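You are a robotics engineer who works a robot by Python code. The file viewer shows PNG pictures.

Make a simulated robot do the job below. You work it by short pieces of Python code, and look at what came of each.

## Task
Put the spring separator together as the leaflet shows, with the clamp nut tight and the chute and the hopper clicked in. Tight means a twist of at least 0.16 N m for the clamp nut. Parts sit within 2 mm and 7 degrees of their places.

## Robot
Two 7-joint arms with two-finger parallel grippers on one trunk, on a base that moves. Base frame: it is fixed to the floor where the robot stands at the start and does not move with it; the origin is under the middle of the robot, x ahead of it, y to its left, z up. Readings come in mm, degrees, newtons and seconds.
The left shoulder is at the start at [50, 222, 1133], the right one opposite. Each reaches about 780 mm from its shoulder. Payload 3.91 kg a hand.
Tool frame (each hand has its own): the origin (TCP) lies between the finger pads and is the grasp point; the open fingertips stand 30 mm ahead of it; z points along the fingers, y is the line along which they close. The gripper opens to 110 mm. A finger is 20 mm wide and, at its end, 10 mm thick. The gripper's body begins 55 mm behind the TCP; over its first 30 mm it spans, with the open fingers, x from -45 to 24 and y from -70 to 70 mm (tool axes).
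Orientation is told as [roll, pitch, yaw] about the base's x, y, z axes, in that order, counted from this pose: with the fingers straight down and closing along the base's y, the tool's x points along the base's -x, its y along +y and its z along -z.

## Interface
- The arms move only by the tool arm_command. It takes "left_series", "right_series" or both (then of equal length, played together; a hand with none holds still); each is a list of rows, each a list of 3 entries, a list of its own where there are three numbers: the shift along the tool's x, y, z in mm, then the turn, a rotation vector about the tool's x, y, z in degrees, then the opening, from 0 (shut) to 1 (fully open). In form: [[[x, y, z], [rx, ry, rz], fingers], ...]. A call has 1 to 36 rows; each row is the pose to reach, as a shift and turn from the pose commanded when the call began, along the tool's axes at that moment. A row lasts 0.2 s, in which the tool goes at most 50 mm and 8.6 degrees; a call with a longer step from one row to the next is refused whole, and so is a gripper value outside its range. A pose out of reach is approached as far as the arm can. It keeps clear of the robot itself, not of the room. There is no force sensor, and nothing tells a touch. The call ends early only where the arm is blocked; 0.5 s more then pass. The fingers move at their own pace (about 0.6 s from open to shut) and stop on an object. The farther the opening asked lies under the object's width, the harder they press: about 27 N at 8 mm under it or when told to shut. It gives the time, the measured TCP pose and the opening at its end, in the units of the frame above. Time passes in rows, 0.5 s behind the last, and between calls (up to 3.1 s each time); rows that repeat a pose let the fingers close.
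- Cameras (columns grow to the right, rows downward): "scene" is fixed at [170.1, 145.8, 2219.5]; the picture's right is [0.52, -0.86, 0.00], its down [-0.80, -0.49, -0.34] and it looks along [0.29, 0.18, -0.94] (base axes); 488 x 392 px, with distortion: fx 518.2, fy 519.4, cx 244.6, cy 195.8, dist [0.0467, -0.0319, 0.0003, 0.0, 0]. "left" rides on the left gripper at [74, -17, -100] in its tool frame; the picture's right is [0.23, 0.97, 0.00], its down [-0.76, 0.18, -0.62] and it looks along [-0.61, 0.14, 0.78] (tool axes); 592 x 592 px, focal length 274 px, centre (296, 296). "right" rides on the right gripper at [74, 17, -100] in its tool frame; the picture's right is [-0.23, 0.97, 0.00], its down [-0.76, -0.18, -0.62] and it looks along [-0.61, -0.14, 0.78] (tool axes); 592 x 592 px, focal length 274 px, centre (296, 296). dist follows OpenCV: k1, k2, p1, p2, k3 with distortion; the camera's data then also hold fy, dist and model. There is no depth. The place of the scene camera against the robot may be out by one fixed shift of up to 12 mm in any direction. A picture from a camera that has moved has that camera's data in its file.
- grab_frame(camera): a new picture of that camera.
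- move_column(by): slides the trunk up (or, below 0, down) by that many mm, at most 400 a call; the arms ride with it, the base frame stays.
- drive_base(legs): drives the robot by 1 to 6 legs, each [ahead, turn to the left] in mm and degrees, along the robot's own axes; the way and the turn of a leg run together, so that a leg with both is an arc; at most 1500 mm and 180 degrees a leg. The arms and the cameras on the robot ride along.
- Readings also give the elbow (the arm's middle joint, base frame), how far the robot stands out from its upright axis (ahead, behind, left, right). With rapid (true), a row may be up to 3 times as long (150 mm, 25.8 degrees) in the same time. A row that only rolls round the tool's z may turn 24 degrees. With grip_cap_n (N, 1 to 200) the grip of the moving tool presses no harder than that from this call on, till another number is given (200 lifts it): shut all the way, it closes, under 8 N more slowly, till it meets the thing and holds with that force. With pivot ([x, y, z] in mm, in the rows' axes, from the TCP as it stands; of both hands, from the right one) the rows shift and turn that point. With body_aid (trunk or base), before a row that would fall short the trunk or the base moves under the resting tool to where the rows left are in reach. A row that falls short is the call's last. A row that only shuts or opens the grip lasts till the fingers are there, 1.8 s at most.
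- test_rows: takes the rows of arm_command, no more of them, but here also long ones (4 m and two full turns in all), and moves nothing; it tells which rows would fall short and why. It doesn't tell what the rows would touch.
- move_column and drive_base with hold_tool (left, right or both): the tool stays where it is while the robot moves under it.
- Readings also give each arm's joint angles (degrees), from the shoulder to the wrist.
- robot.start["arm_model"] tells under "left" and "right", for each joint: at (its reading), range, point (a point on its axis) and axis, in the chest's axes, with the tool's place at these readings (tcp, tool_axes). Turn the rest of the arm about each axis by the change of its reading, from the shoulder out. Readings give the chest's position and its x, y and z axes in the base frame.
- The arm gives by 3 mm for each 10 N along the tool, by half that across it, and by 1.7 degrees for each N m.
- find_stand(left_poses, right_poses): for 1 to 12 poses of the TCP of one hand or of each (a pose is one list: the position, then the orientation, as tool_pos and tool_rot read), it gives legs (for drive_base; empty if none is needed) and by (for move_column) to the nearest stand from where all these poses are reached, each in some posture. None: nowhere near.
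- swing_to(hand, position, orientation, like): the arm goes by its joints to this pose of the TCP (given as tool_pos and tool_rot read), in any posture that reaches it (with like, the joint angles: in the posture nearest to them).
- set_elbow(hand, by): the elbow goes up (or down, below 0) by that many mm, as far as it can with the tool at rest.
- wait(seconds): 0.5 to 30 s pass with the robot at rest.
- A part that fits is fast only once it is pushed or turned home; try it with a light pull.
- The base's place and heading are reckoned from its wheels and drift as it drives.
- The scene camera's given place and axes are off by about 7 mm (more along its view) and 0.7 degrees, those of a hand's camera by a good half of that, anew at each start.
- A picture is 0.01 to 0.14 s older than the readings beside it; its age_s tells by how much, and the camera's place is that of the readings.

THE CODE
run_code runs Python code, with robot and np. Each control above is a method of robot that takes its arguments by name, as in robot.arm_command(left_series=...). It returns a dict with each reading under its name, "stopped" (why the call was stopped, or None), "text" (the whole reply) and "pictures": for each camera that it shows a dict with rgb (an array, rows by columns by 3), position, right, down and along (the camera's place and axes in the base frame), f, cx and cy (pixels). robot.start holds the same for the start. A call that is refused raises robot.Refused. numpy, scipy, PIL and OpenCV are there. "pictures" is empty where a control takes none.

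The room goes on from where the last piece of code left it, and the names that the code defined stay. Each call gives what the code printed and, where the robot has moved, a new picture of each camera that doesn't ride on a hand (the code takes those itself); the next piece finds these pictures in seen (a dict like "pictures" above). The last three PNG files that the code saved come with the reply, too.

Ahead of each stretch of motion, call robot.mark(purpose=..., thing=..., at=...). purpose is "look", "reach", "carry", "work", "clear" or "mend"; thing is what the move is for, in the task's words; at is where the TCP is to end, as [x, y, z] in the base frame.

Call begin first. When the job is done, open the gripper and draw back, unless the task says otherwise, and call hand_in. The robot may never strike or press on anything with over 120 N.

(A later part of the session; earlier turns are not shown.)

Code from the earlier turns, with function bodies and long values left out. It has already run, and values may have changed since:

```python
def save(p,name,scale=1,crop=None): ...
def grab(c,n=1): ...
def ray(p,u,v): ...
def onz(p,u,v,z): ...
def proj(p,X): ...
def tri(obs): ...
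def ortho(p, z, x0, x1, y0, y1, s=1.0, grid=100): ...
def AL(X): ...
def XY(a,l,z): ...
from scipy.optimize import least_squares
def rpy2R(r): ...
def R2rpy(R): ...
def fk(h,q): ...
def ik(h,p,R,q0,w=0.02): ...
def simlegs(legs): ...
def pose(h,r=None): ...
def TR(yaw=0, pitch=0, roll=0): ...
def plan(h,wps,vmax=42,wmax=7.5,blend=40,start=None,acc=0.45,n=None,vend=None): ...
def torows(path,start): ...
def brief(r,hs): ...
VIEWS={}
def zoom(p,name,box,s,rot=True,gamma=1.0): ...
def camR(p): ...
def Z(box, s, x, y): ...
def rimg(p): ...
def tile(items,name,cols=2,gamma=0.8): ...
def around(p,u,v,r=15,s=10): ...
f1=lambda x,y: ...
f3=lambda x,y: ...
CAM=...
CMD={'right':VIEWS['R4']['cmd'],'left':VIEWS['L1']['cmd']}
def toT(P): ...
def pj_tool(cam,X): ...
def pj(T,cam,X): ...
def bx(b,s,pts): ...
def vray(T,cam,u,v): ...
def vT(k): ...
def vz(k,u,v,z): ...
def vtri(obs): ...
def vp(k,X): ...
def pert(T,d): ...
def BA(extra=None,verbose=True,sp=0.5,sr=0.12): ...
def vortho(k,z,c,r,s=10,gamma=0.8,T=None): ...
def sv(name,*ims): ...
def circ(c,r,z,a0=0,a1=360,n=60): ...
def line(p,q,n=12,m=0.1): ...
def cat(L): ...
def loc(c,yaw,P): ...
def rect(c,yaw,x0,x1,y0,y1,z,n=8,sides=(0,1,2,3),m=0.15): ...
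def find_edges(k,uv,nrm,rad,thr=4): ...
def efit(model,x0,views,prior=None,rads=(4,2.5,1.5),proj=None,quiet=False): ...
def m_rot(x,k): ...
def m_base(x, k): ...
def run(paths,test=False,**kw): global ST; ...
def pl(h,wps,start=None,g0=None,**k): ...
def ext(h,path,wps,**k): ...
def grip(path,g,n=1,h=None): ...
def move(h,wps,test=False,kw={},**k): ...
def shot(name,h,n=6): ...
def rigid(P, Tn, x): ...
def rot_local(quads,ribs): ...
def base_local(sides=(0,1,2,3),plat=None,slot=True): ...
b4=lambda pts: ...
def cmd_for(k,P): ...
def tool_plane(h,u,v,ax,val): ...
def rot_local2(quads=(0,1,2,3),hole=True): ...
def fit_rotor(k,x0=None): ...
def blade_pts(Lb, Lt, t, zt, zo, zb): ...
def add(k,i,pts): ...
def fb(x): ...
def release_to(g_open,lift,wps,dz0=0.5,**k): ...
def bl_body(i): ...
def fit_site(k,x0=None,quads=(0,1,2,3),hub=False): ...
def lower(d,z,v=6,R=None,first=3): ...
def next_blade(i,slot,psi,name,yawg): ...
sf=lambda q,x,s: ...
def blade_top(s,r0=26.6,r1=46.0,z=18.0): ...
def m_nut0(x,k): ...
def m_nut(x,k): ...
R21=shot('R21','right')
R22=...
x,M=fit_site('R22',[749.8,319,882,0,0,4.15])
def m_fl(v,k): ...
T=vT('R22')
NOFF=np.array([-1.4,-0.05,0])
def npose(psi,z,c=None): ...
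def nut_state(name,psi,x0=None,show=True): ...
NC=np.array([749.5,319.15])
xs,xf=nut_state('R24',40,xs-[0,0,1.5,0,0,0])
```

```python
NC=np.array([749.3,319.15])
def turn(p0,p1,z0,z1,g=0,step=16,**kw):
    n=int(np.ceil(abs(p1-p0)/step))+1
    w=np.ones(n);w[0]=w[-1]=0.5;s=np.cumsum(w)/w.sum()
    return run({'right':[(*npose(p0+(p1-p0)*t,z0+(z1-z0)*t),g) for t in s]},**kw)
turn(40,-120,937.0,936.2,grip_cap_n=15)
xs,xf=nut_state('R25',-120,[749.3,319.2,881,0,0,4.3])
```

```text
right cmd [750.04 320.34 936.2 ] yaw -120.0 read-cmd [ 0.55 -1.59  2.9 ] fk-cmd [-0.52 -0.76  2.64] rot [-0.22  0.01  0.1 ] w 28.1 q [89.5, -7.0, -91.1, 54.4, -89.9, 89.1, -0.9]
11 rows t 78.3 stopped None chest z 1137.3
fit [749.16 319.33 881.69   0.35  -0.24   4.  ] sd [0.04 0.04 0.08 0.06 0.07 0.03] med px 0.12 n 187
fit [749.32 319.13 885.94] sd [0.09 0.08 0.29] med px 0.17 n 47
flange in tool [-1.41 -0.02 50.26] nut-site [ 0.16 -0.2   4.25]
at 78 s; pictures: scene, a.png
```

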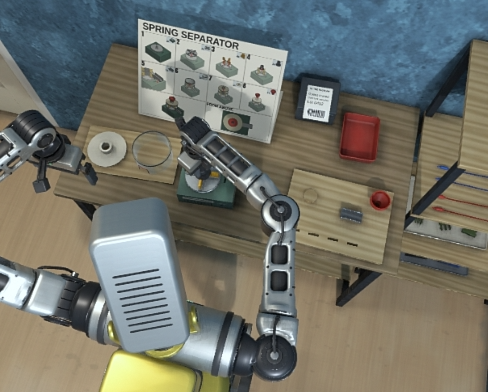

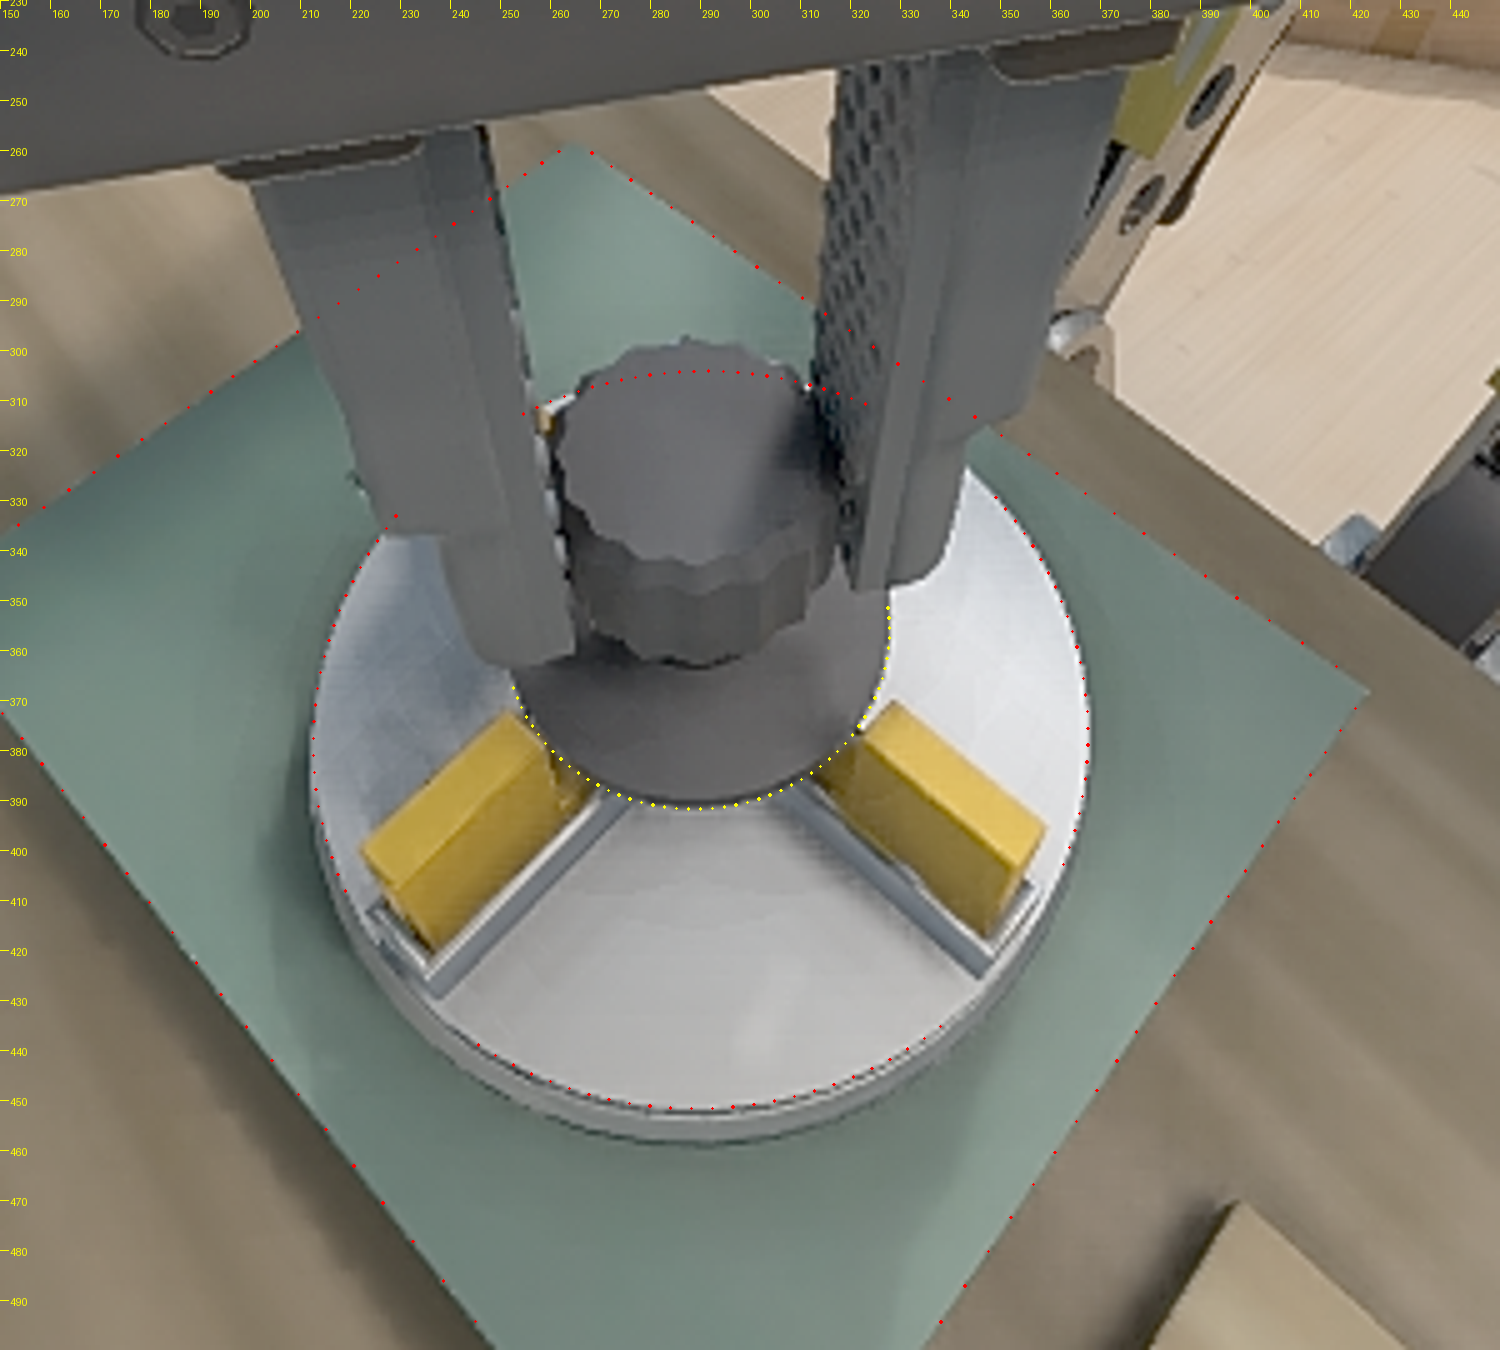

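```python
turn(-120,-282,936.2,935.5,step=19)
xs,xf=nut_state('R26',-282,[749.3,319.2,881.5,0,0,4.2],show=False)
def blades_overlay(k,x):
    return np.concatenate([vp(k,rigid(*rect((0,0),s,26.3,45.9,-2.65,2.65,18.2,n=5,m=0),x)[0]) for s in (0,90,180,270)])
tile([(VIEWS['R26'],(150,230,450,500),5,[(blades_overlay('R26',xs),'red')])],'a.png',gamma=0.6)
```

```text
right cmd [748.96 317.79 935.5 ] yaw 78.0 read-cmd [1.29 0.54 2.2 ] fk-cmd [ 0.04 -0.25  2.22] rot [ 0.2  -0.04 -0.  ] w 28.1 q [89.6, -6.1, -91.5, 55.8, -89.6, 88.4, 161.9]
10 rows t 80.6 stopped None chest z 1137.3
fit [748.89 319.06 881.44  -0.04  -0.02   3.99] sd [0.05 0.04 0.06 0.06 0.08 0.04] med px 0.15 n 172
fit [749.37 319.14 885.29] sd [0.06 0.09 0.29] med px 0.15 n 47
flange in tool [-1.4  -0.12 50.21] nut-site [0.47 0.07 3.85]
at 81 s; pictures: scene, a.png
```

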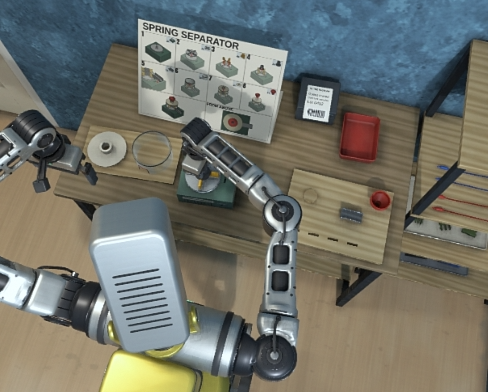

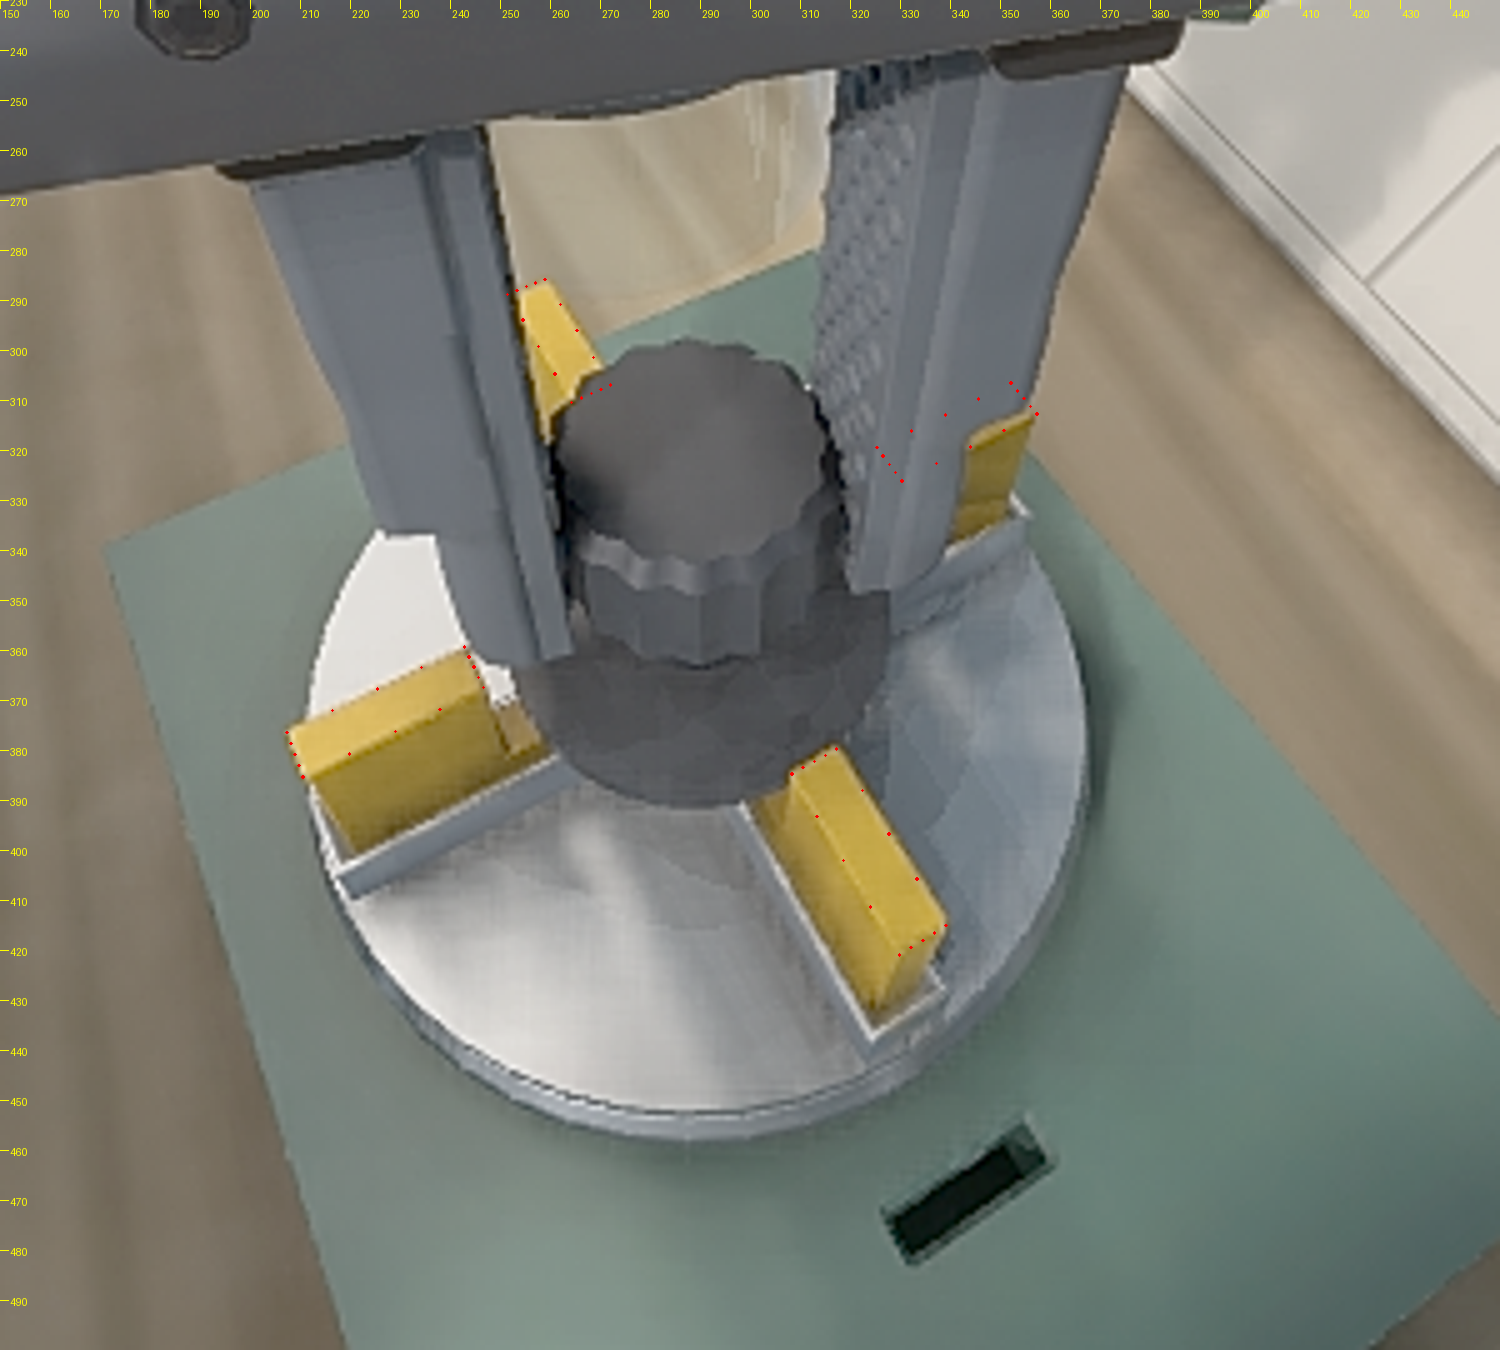

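```python
def rewind(p0,p1,z,gopen=0.35):
    global NOFF
    path=[(CMD['right'][0]*[1,1,0]+[0,0,z],CMD['right'][1],gopen)]
    NOFF=np.zeros(3)
    n=int(np.ceil(abs(p1-p0)/23))+1;w=np.ones(n);w[0]=w[-1]=0.5;s=np.cumsum(w)/w.sum()
    path+=[(*npose(p0+(p1-p0)*t,z),gopen) for t in s]
    return run({'right':grip(path,0,2)})
NC=np.array([749.2,319.15])
rewind(-282,33,937.0)
xsA,xfA=nut_state('R27',33,[749.3,319.2,883.3,0,0,4.4],show=False)
turn(33,-282,937.0,935.7,step=21)
xs,xf=nut_state('R28',-282,[749.0,319.1,883,0,0,4.0],show=False)
tile([(VIEWS['R27'],(190,270,390,470),4,[(blades_overlay('R27',xsA),'red')]),(VIEWS['R28'],(190,270,390,470),4,[(blades_overlay('R28',xs),'red')])],'a.png',gamma=0.6)
```

```text
right cmd [749.2  319.15 937.  ] yaw 33.0 read-cmd [-0.   -0.49  1.1 ] fk-cmd [-0.11 -1.21  1.13] rot [-0.25 -0.16 -0.2 ] w 29.0 q [89.7, -6.5, -91.6, 55.3, -89.6, 88.7, -153.1]
18 rows t 85.0 stopped None chest z 1137.3
fit [749.62 319.78 882.91   0.49   0.05   4.45] sd [0.04 0.05 0.07 0.07 0.07 0.04] med px 0.18 n 179
fit [750.15 319.75 886.62] sd [0.09 0.06 0.28] med px 0.11 n 50
flange in tool [-1.12 -0.01 50.38] nut-site [ 0.53 -0.03  3.72]
right cmd [749.2  319.15 935.7 ] yaw 78.0 read-cmd [ 0.48 -0.96  1.5 ] fk-cmd [ 0.96 -1.92  0.81] rot [-0.34 -0.13 -0.2 ] w 29.0 q [89.4, -6.5, -91.5, 55.2, -90.0, 88.7, 161.9]
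16 rows t 88.6 stopped None chest z 1137.6
fit [749.02 320.2  882.63   0.35  -0.07   4.14] sd [0.05 0.04 0.06 0.06 0.08 0.04] med px 0.14 n 176
fit [749.43 320.23 885.49] sd [0.06 0.09 0.29] med px 0.13 n 47
flange in tool [-1.11 -0.   50.21] nut-site [0.41 0.03 2.86]
at 89 s; pictures: scene, a.png
```

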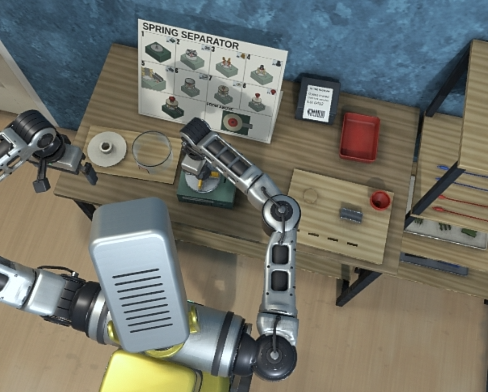

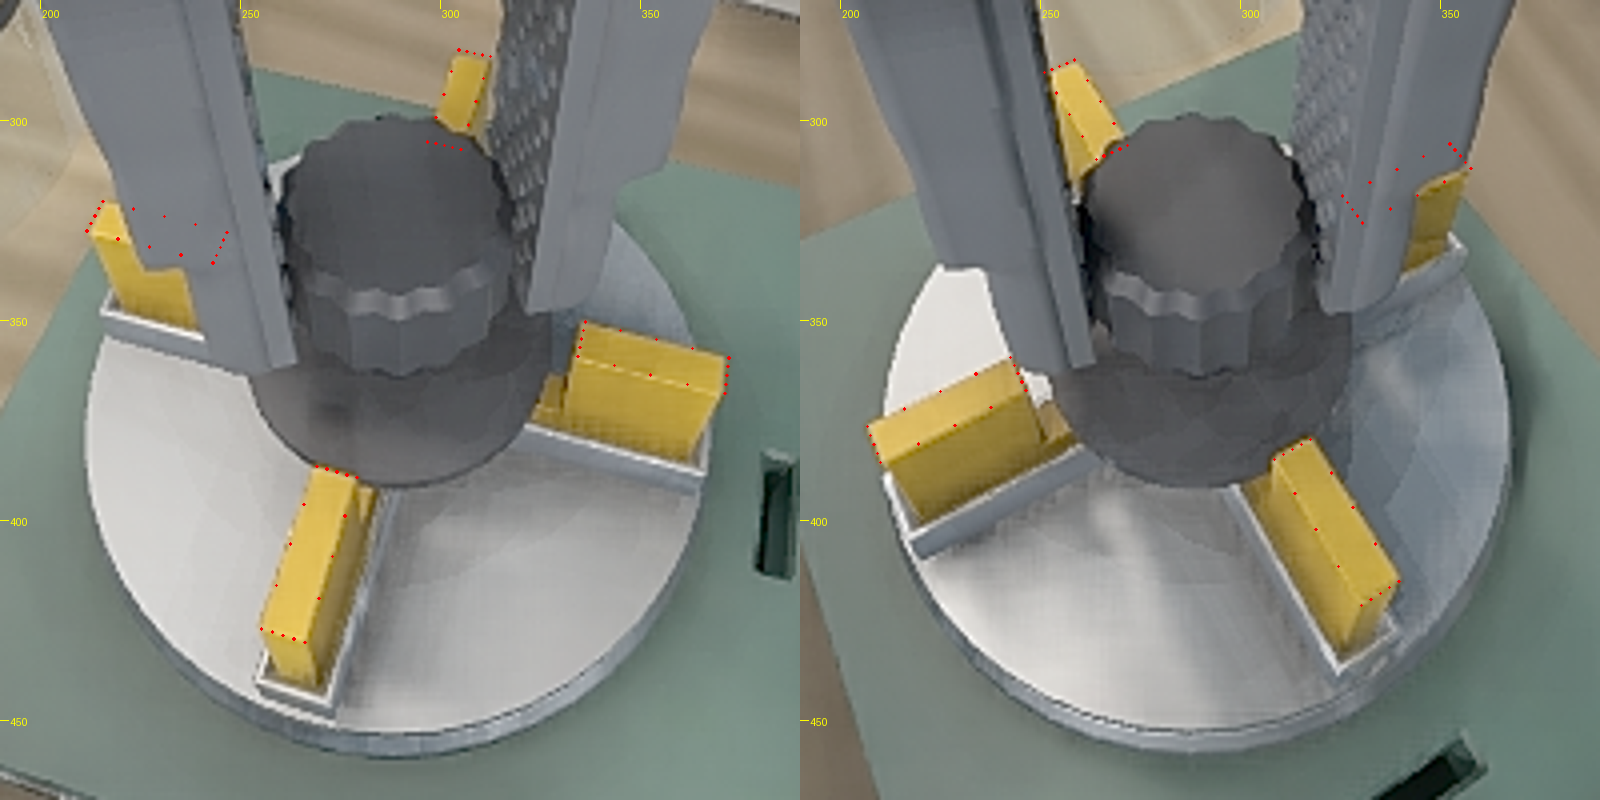

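```python
NC=np.array([749.3,319.5])
def stroke(tag,z0,p1=-282,pitch=1.25,step=21):
    rewind(-282,33,z0)
    a,b=nut_state(tag+'a',33,[749.4,319.5,883.2,0,0,4.4],show=False)
    turn(33,p1,z0,z0+(p1-33)/360*pitch,step=step)
    c,d=nut_state(tag+'b',p1,[749.2,319.7,883,0,0,4.1],show=False)
    tile([(VIEWS[tag+'a'],(190,270,390,470),4,[(blades_overlay(tag+'a',a),'red')]),(VIEWS[tag+'b'],(190,270,390,470),4,[(blades_overlay(tag+'b',c),'red')])],'a.png',gamma=0.6)
stroke('N3',936.0)
```

```text
right cmd [749.3 319.5 936. ] yaw 33.0 read-cmd [ 0.34 -1.09  1.2 ] fk-cmd [ 0.82 -1.68  0.67] rot [ 0.11 -0.17 -0.1 ] w 28.3 q [89.5, -6.2, -91.6, 55.7, -89.7, 88.2, -153.0]
18 rows t 93.3 stopped None chest z 1137.6
fit [749.28 319.74 883.03   0.14   0.15   4.37] sd [0.04 0.05 0.07 0.07 0.07 0.04] med px 0.16 n 171
fit [749.88 319.77 885.65] sd [0.09 0.06 0.29] med px 0.13 n 48
flange in tool [-0.64 -0.09 50.35] nut-site [0.6  0.03 2.62]
right cmd [749.3  319.5  934.91] yaw 78.0 read-cmd [-0.26 -1.    0.39] fk-cmd [ 0.2  -1.13  1.92] rot [-0.12 -0.08 -0.3 ] w 28.3 q [89.7, -6.4, -91.9, 55.4, -89.4, 88.3, 162.1]
16 rows t 96.9 stopped None chest z 1137.5
fit [749.09 320.1  882.98   0.21  -0.06   4.29] sd [0.05 0.04 0.06 0.06 0.08 0.04] med px 0.15 n 175
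fit [749.52 320.13 884.68] sd [0.06 0.11 0.29] med px 0.1 n 42
flange in tool [-0.66 -0.09 50.23] nut-site [0.44 0.03 1.7 ]
at 97 s; pictures: scene, a.png
```

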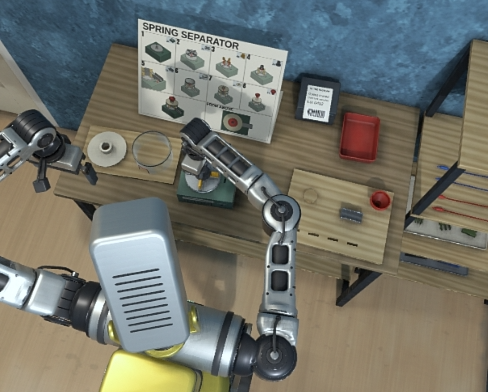

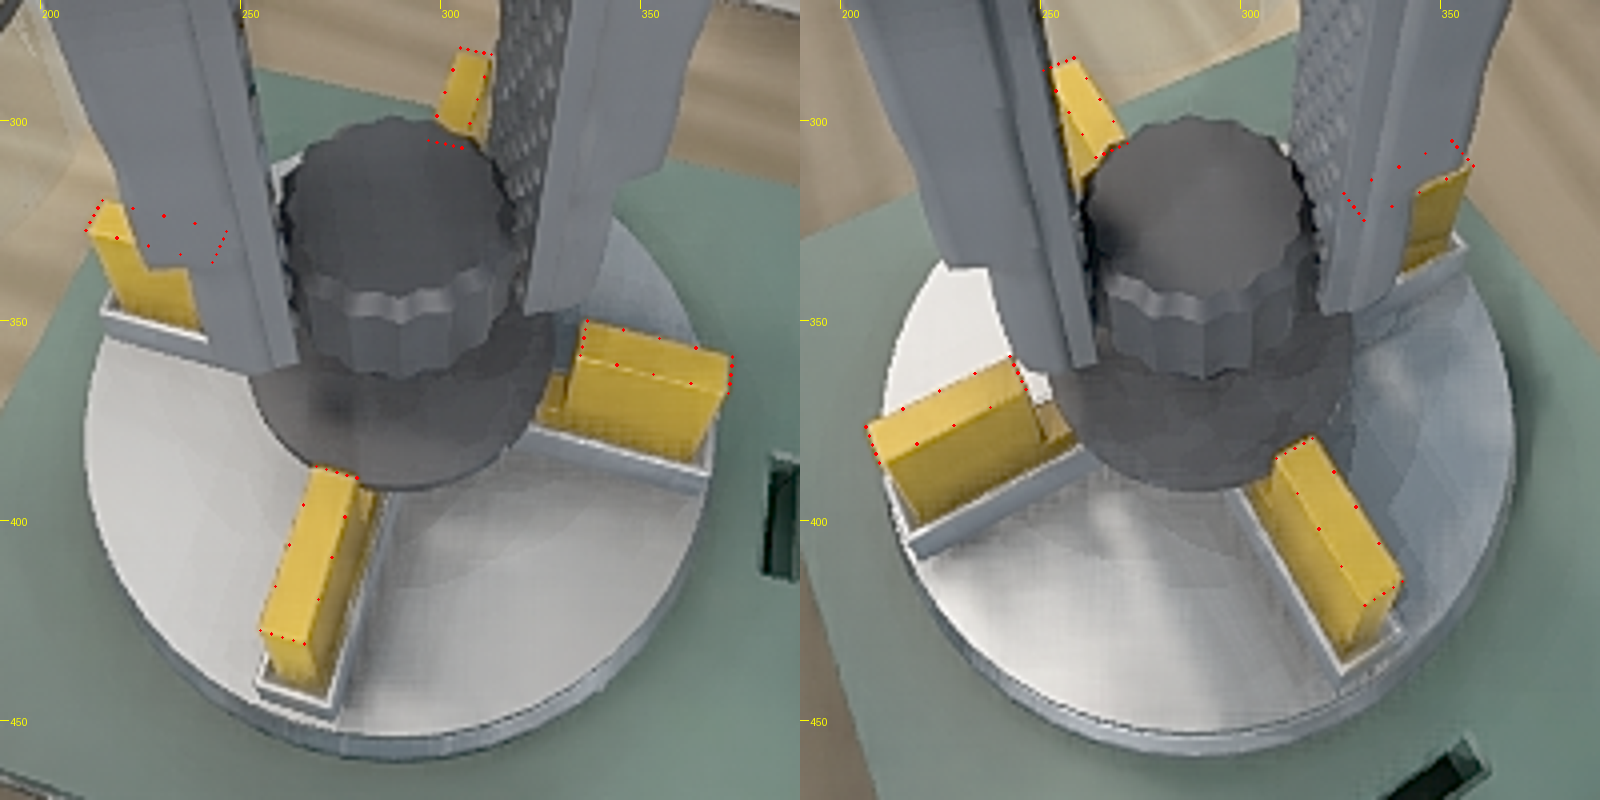

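```python
def knob_phase(k):
    th_=np.radians(np.arange(110,250.1,1.5));cam=CAM['right'];c=np.array([-0.5,0,16.0])
    P_=c+15*np.stack([np.cos(th_),np.sin(th_),0*th_],1);uv=pj_tool(cam,P_);n=pj_tool(cam,c+16*np.stack([np.cos(th_),np.sin(th_),0*th_],1))-uv
    sc=np.linalg.norm(n,axis=1);n/=sc[:,None];e,ok=find_edges(k,uv,n,3.5);r=((e-uv)*n).sum(1)/sc
    A=np.stack([np.ones_like(th_),np.cos(th_),np.sin(th_),np.cos(2*th_),np.cos(16*th_),np.sin(16*th_)],1)
    s=least_squares(lambda v:(A@v-r)[ok],np.zeros(6),loss='cauchy',f_scale=0.2).x
    return round(np.degrees(np.arctan2(s[5],s[4]))/16,1),round(np.hypot(s[4],s[5]),2)
for k in ['R22','R24','R25','R26','R27','R28','N3a','N3b']: print(k,knob_phase(k))
def pieces(tag,z0,stops,pitch=1.25,p=33):
    ph0=knob_phase(tag+'a')[0];print('phase0',ph0);z=z0
    for i,q in enumerate(stops):
        z1=z+(q-p)/360*pitch;turn(p,q,z,z1,step=21);p,z=q,z1;k=tag+'b%d'%i
        c,d=nut_state(k,q,[749.3,319.6,883,0,0,4.15],show=False);ph=knob_phase(k);print('psi',q,'phase',ph,'site yaw',c[5])
        if abs((ph[0]-ph0+11.25)%22.5-11.25)>2 or c[5]<3.7: break
    tile([(VIEWS[tag+'a'],(190,270,390,470),4),(VIEWS[k],(190,270,390,470),4,[(blades_overlay(k,c),'red')])],'a.png',gamma=0.6)
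    return p,z
rewind(-282,33,935.2);nut_state('N4a',33,[749.4,319.5,883.2,0,0,4.4],show=False)
psi,zz=pieces('N4',935.2,[-70,-176,-282])
```

```text
R22 (np.float64(10.8), np.float64(0.29))
R24 (np.float64(11.1), np.float64(0.25))
R25 (np.float64(-10.5), np.float64(0.31))
R26 (np.float64(-11.0), np.float64(0.26))
R27 (np.float64(10.3), np.float64(0.37))
R28 (np.float64(10.7), np.float64(0.35))
N3a (np.float64(10.3), np.float64(0.33))
N3b (np.float64(10.0), np.float64(0.31))
right cmd [749.3 319.5 935.2] yaw 33.0 read-cmd [-0.38 -1.07  0.2 ] fk-cmd [-0.65 -0.88  1.15] rot [-0.22 -0.03  0.  ] w 28.7 q [89.5, -6.6, -91.7, 55.1, -89.5, 88.6, -153.4]
18 rows t 101.4 stopped None chest z 1137.5
fit [749.66 320.01 883.26   0.44  -0.02   4.24] sd [0.04 0.05 0.07 0.06 0.06 0.04] med px 0.16 n 177
fit [750.15 320.02 884.73] sd [0.1  0.06 0.33] med px 0.1 n 46
flange in tool [-0.99 -0.02 50.47] nut-site [0.49 0.01 1.47]
phase0 10.2
right cmd [749.3  319.5  934.84] yaw -70.0 read-cmd [-0.2  -0.49  0.16] fk-cmd [-0.38 -0.25  1.4 ] rot [-0.26  0.12 -0.5 ] w 28.7 q [89.7, -6.8, -92.1, 54.8, -89.1, 88.4, -50.0]
6 rows t 103.1 stopped None chest z 1137.5
fit [749.22 318.88 883.14   0.36  -0.33   4.63] sd [0.06 0.03 0.07 0.07 0.08 0.04] med px 0.14 n 175
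fit [749.57 318.64 884.51] sd [0.04 0.09 0.26] med px 0.05 n 47
flange in tool [-0.9  -0.04 50.34] nut-site [ 0.34 -0.25  1.36]
psi -70 phase (np.float64(10.6), np.float64(0.35)) site yaw 4.629584998447149
right cmd [749.3  319.5  934.47] yaw -176.0 read-cmd [ 0.87 -0.41  1.23] fk-cmd [ 0.14 -0.32  1.34] rot [-0.19 -0.21 -0.2 ] w 28.7 q [90.0, -6.6, -92.7, 55.2, -88.7, 87.8, 55.9]
7 rows t 104.8 stopped None chest z 1137.5
fit [748.11 319.48 883.3    0.13   0.02   4.25] sd [0.04 0.05 0.07 0.06 0.06 0.04] med px 0.15 n 178
fit [748.24 319.51 884.14] sd [0.1  0.06 0.28] med px 0.15 n 47
flange in tool [-1.05 -0.09 50.34] nut-site [0.14 0.03 0.84]
psi -176 phase (np.float64(10.3), np.float64(0.29)) site yaw 4.24635637803634
right cmd [749.3  319.5  934.11] yaw 78.0 read-cmd [ 0.56 -0.73  1.19] fk-cmd [ 1.37 -2.76  0.61] rot [-0.2   0.04 -0.1 ] w 28.7 q [89.2, -6.5, -91.6, 55.1, -89.9, 88.4, 161.7]
7 rows t 106.5 stopped None chest z 1137.8
fit [749.2  320.37 883.2    0.2   -0.2    4.21] sd [0.05 0.04 0.06 0.06 0.09 0.04] med px 0.15 n 175
fit [749.58 320.4  883.85] sd [0.06 0.1  0.28] med px 0.14 n 43
flange in tool [-0.93 -0.09 50.25] nut-site [0.39 0.03 0.65]
psi -282 phase (np.float64(9.9), np.float64(0.37)) site yaw 4.209911896558557
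at 106 s; pictures: scene, a.png
```

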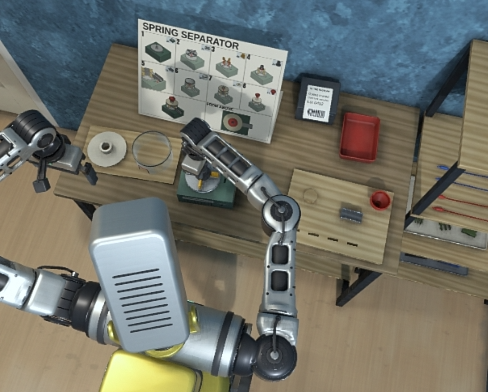

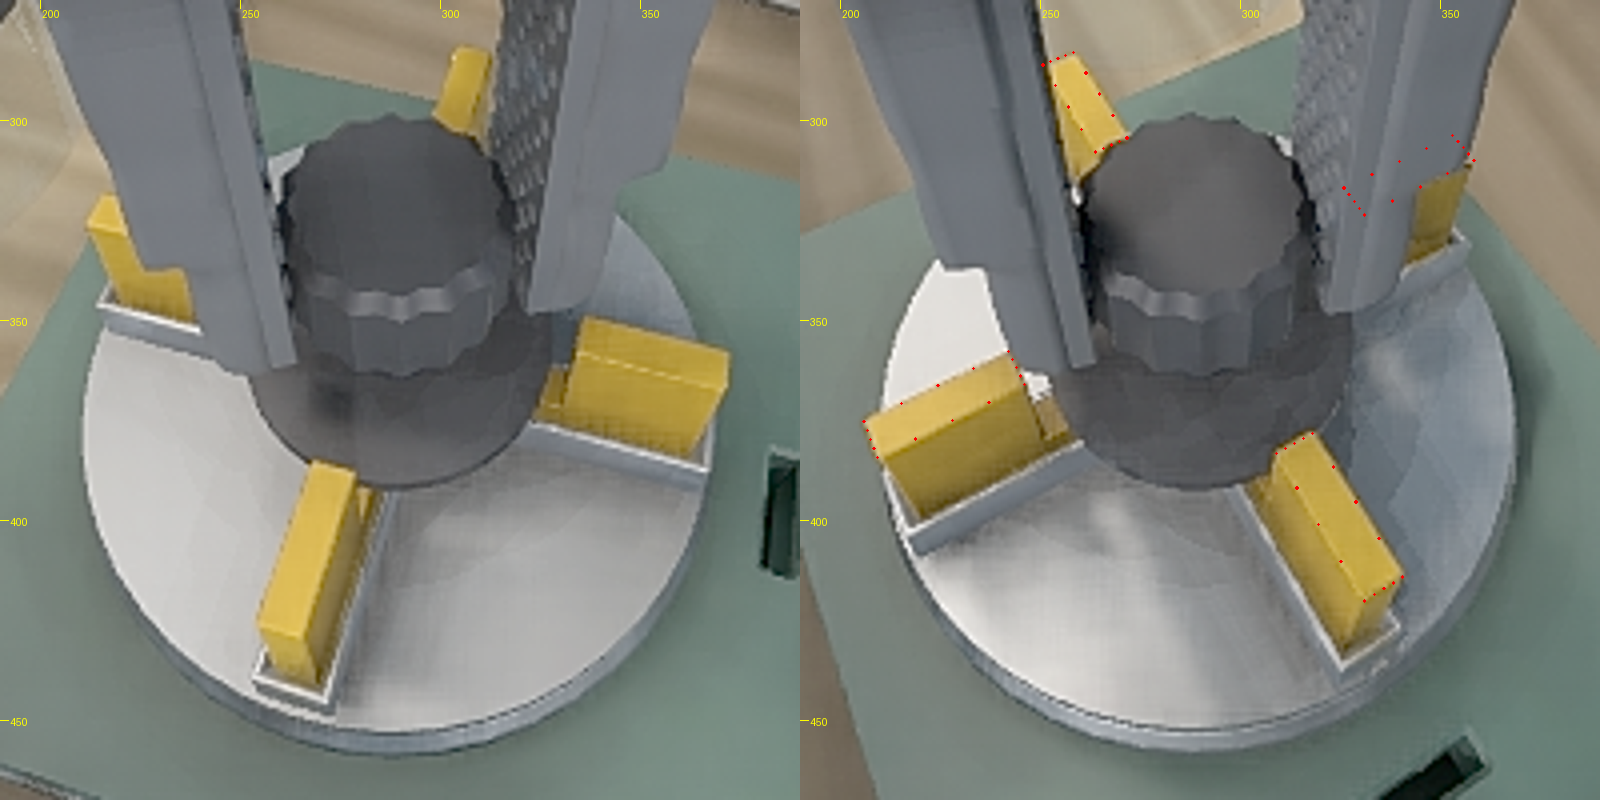

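```python
rewind(-282,33,934.6);nut_state('N5a',33,[749.4,319.5,883.2,0,0,4.4],show=False)
psi,zz=pieces('N5',934.6,[-23,-79,-135,-191,-237,-282])
```

```text
right cmd [749.3 319.5 934.6] yaw 33.0 read-cmd [-0.49 -2.4   0.6 ] fk-cmd [ 0.39 -2.36  0.13] rot [-0.06 -0.28 -0.1 ] w 28.4 q [89.4, -6.2, -91.9, 56.0, -89.8, 88.0, -152.9]
18 rows t 111.2 stopped None chest z 1137.8
fit [749.73 320.07 883.89   0.25   0.23   4.33] sd [0.04 0.05 0.07 0.06 0.07 0.04] med px 0.17 n 175
fit [750.32 320.12 884.18] sd [0.1  0.05 0.3 ] med px 0.11 n 48
flange in tool [-1.19 -0.04 50.42] nut-site [0.58 0.04 0.29]
phase0 10.2
right cmd [749.3  319.5  934.41] yaw -23.0 read-cmd [ 0.04 -0.05 -0.21] fk-cmd [ 0.69 -2.22 -0.33] rot [-0.26 -0.11 -0.  ] w 28.4 q [89.4, -6.5, -92.1, 55.3, -89.5, 88.1, -97.2]
4 rows t 112.5 stopped None chest z 1137.8
fit [749.91 319.24 883.77   0.26  -0.11   4.1 ] sd [0.04 0.04 0.07 0.06 0.07 0.03] med px 0.11 n 193
fit [750.43 319.02 884.08] sd [0.08 0.08 0.28] med px 0.16 n 51
flange in tool [-1.23 -0.   50.33] nut-site [ 0.52 -0.22  0.31]
psi -23 phase (np.float64(8.6), np.float64(0.27)) site yaw 4.102273949713976
right cmd [749.3  319.5  934.21] yaw -79.0 read-cmd [ 0.45  0.24 -0.21] fk-cmd [ 1.41 -1.96  0.31] rot [-0.14  0.18 -0.1 ] w 28.4 q [89.5, -6.7, -92.2, 54.8, -89.2, 88.1, -41.5]
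4 rows t 113.7 stopped None chest z 1137.8
fit [749.13 318.59 883.83   0.21  -0.46   4.18] sd [0.06 0.03 0.08 0.07 0.09 0.03] med px 0.12 n 176
fit [749.47 318.36 883.96] sd [0.04 0.09 0.27] med px 0.05 n 49
flange in tool [-1.16 -0.05 50.25] nut-site [ 0.34 -0.23  0.13]
psi -79 phase (np.float64(9.9), np.float64(0.34)) site yaw 4.184516956339227
right cmd [749.3  319.5  934.02] yaw -135.0 read-cmd [ 0.38 -1.31 -0.72] fk-cmd [ 0.88 -2.09 -0.29] rot [-0.14 -0.    0.3 ] w 28.5 q [89.6, -6.5, -92.5, 55.3, -89.0, 87.8, 14.4]
4 rows t 114.8 stopped None chest z 1137.8
fit [748.68 319.21 883.8    0.07  -0.13   3.72] sd [0.04 0.04 0.07 0.06 0.07 0.03] med px 0.12 n 198
fit [748.78 319.   883.65] sd [0.11 0.07 0.3 ] med px 0.12 n 45
flange in tool [-0.72 -0.01 50.36] nut-site [ 0.1  -0.21 -0.15]
psi -135 phase (np.float64(7.3), np.float64(0.26)) site yaw 3.7166594427693793
at 115 s; pictures: scene, a.png
```

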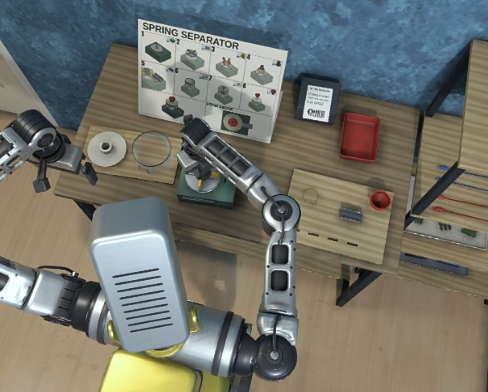

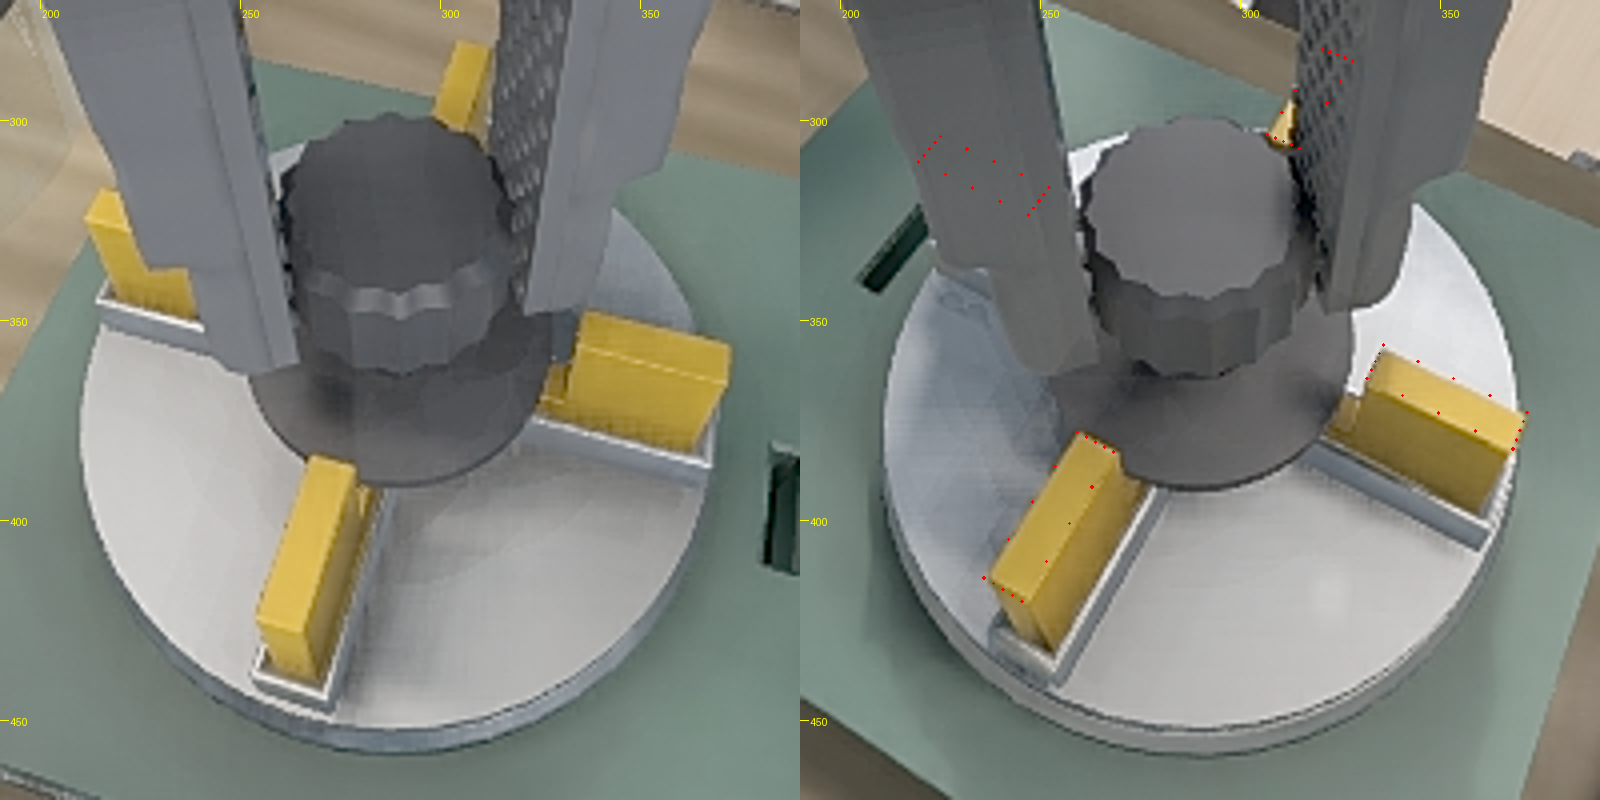

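```python
turn(-135,-165,934.0,934.0,step=10)
c,d=nut_state('N6',-165,[748.7,319.3,883.6,0,0,3.8],show=False);print(knob_phase('N6'))
tile([(VIEWS['N5b2'],(190,270,390,470),4),(VIEWS['N6'],(190,270,390,470),4,[(blades_overlay('N6',c),'red')])],'a.png',gamma=0.6)
```

```text
right cmd [749.3 319.5 934. ] yaw -165.0 read-cmd [-0.19 -1.44 -0.7 ] fk-cmd [ 0.65 -2.34 -0.09] rot [-0.07 -0.12  0.1 ] w 28.6 q [89.7, -6.5, -92.7, 55.4, -89.0, 87.7, 44.8]
4 rows t 115.9 stopped None chest z 1137.8
fit [748.97 319.55 883.83   0.1   -0.01   3.99] sd [0.03 0.05 0.06 0.06 0.06 0.03] med px 0.13 n 185
fit [749.08 319.53 883.62] sd [0.11 0.06 0.3 ] med px 0.12 n 45
flange in tool [-0.21 -0.09 50.38] nut-site [ 0.11 -0.01 -0.21]
(np.float64(8.3), np.float64(0.39))
at 116 s; pictures: scene, a.png
```

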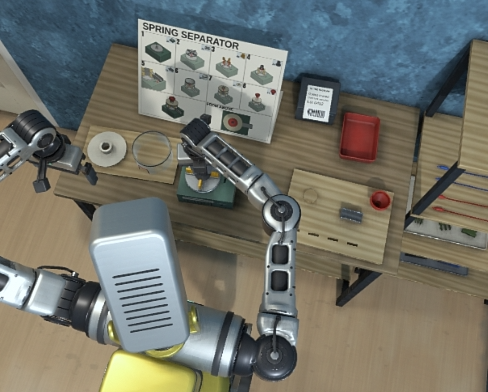

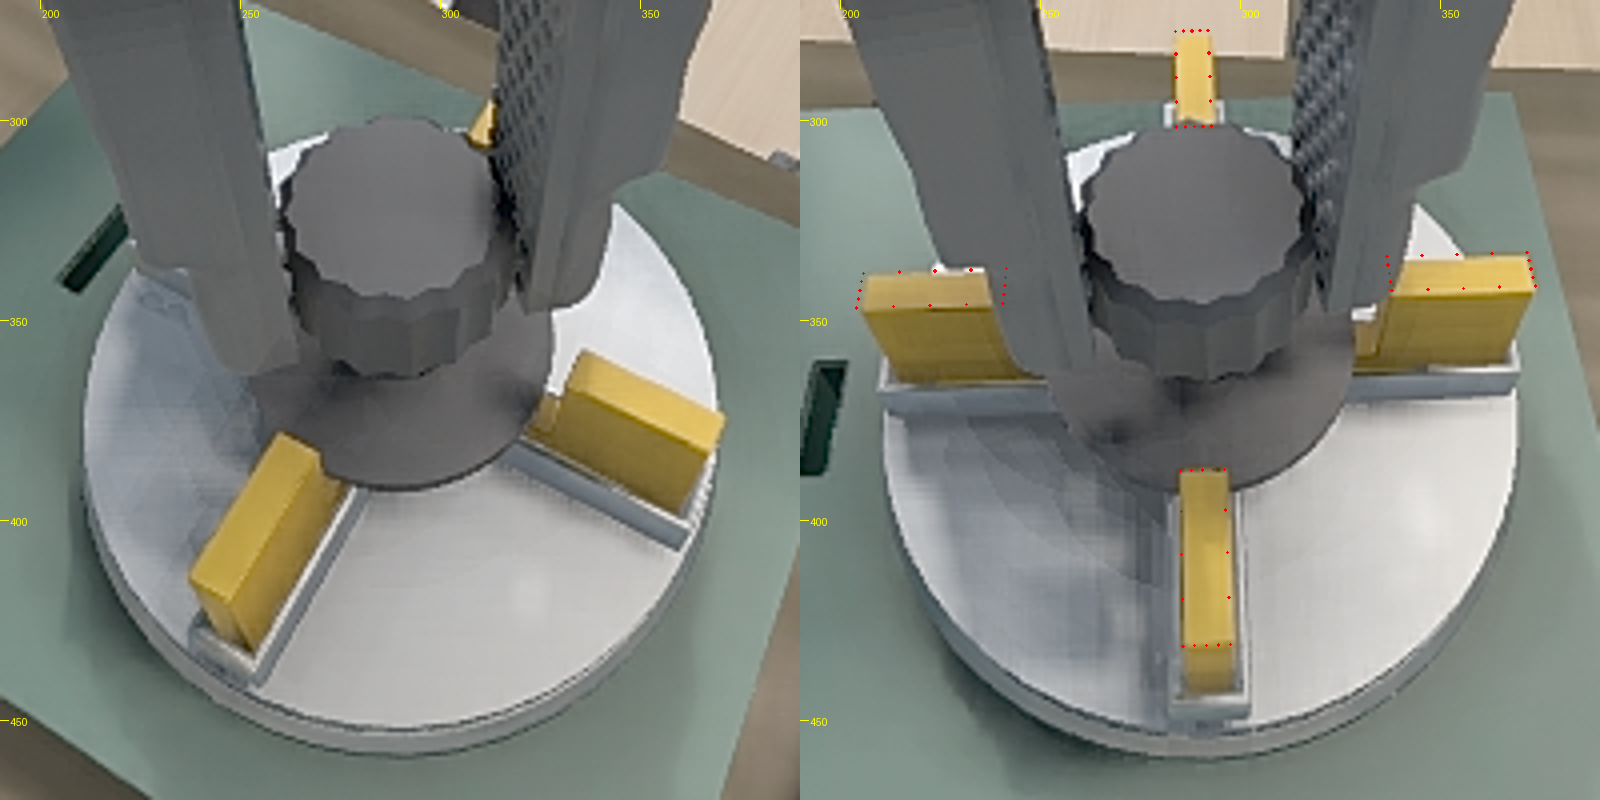

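```python
turn(-165,-175,934.0,934.0,step=5)
c,d=nut_state('N7',-175,[748.9,319.5,883.8,0,0,3.8],show=False);print(knob_phase('N7'))
tile([(VIEWS['N6'],(240,285,340,400),8),(VIEWS['N7'],(240,285,340,400),8)],'a.png',gamma=0.6)
```

```text
right cmd [749.3 319.5 934. ] yaw -175.0 read-cmd [ 0.16 -1.34 -0.6 ] fk-cmd [ 1.1  -2.71 -0.15] rot [ 0.02 -0.2   0.3 ] w 28.6 q [89.7, -6.4, -92.7, 55.4, -88.9, 87.6, 54.5]
3 rows t 116.7 stopped None chest z 1137.8
fit [748.64 319.37 883.7    0.01   0.07   3.82] sd [0.03 0.05 0.07 0.06 0.07 0.04] med px 0.15 n 176
fit [748.76 319.41 883.62] sd [0.11 0.06 0.3 ] med px 0.16 n 46
flange in tool [-0.54  0.05 50.38] nut-site [ 0.12  0.03 -0.08]
(np.float64(-1.5), np.float64(0.31))
at 117 s; pictures: scene, a.png
```

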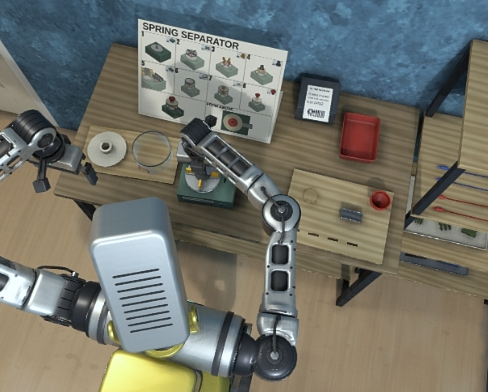

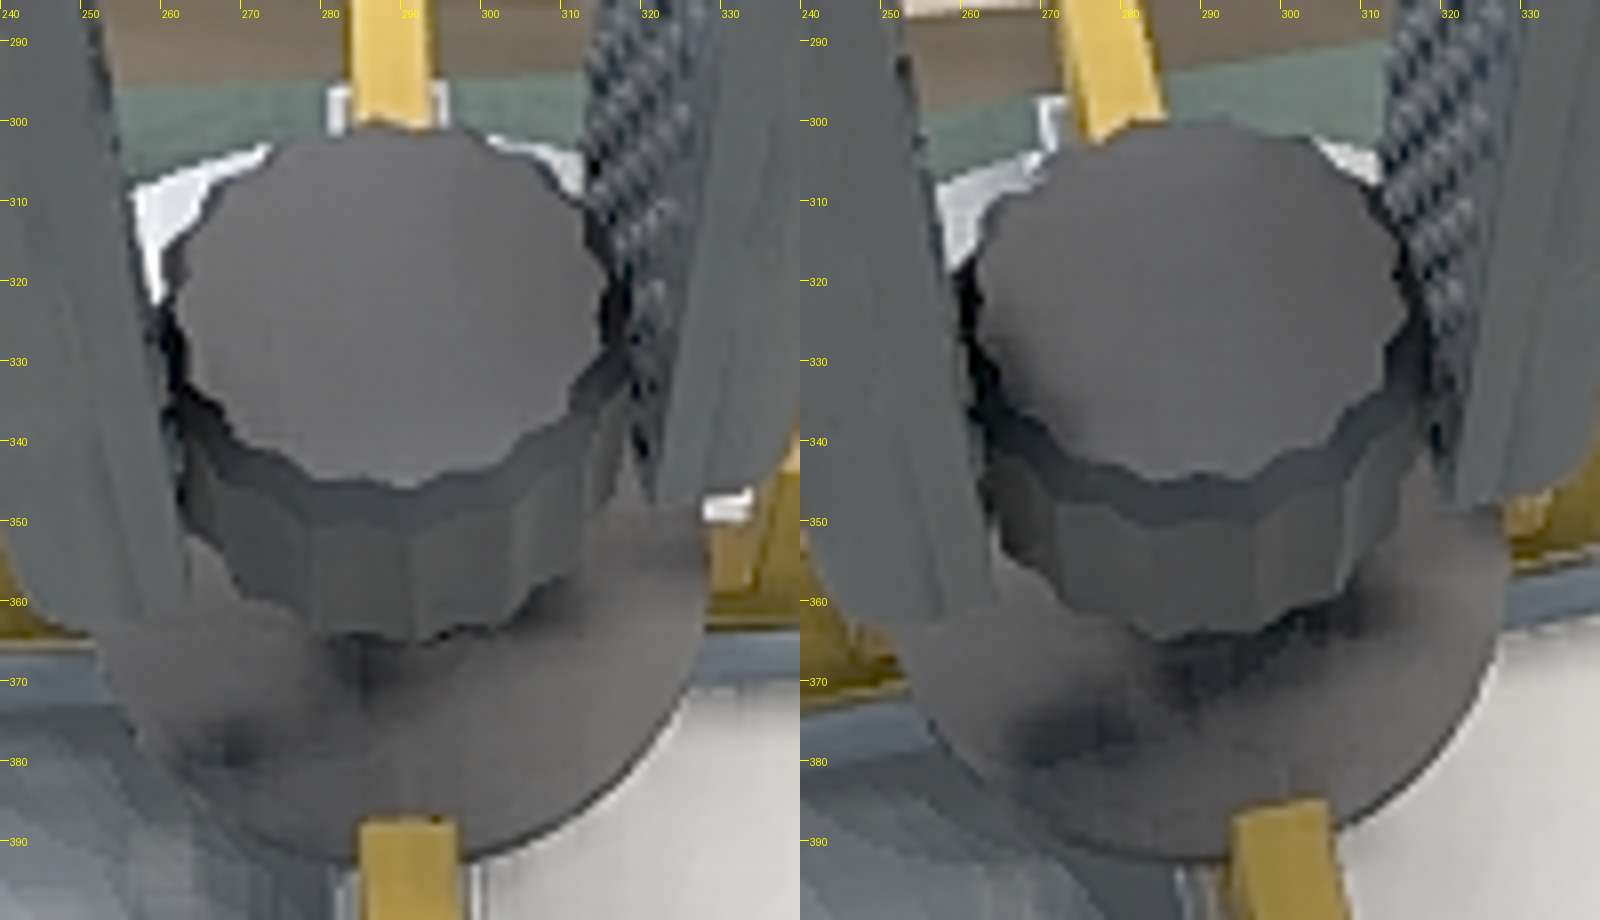

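```python
turn(-175,-195,934.0,934.0,step=6,grip_cap_n=200)
c,d=nut_state('N8',-195,[748.9,319.5,883.8,0,0,3.6],show=False);print(knob_phase('N8'))
tile([(VIEWS['N7'],(190,270,390,470),4),(VIEWS['N8'],(190,270,390,470),4,[(blades_overlay('N8',c),'red')])],'a.png',gamma=0.6)
```

```text
right cmd [749.3 319.5 934. ] yaw -195.0 read-cmd [-1.   -0.03  0.7 ] fk-cmd [ 0.15 -1.98  0.51] rot [ 0.05 -0.22  0.2 ] w 28.6 q [89.8, -6.3, -92.7, 55.7, -88.7, 87.6, 74.6]
5 rows t 118.5 stopped None chest z 1137.8
fit [749.44 319.39 883.53  -0.04  -0.     3.86] sd [0.03 0.05 0.06 0.06 0.06 0.03] med px 0.14 n 189
fit [749.59 319.36 883.62] sd [0.09 0.08 0.3 ] med px 0.15 n 41
flange in tool [ 0.32  0.06 50.38] nut-site [ 0.14 -0.03  0.09]
(np.float64(3.2), np.float64(0.2))
at 119 s; pictures: scene, a.png
```

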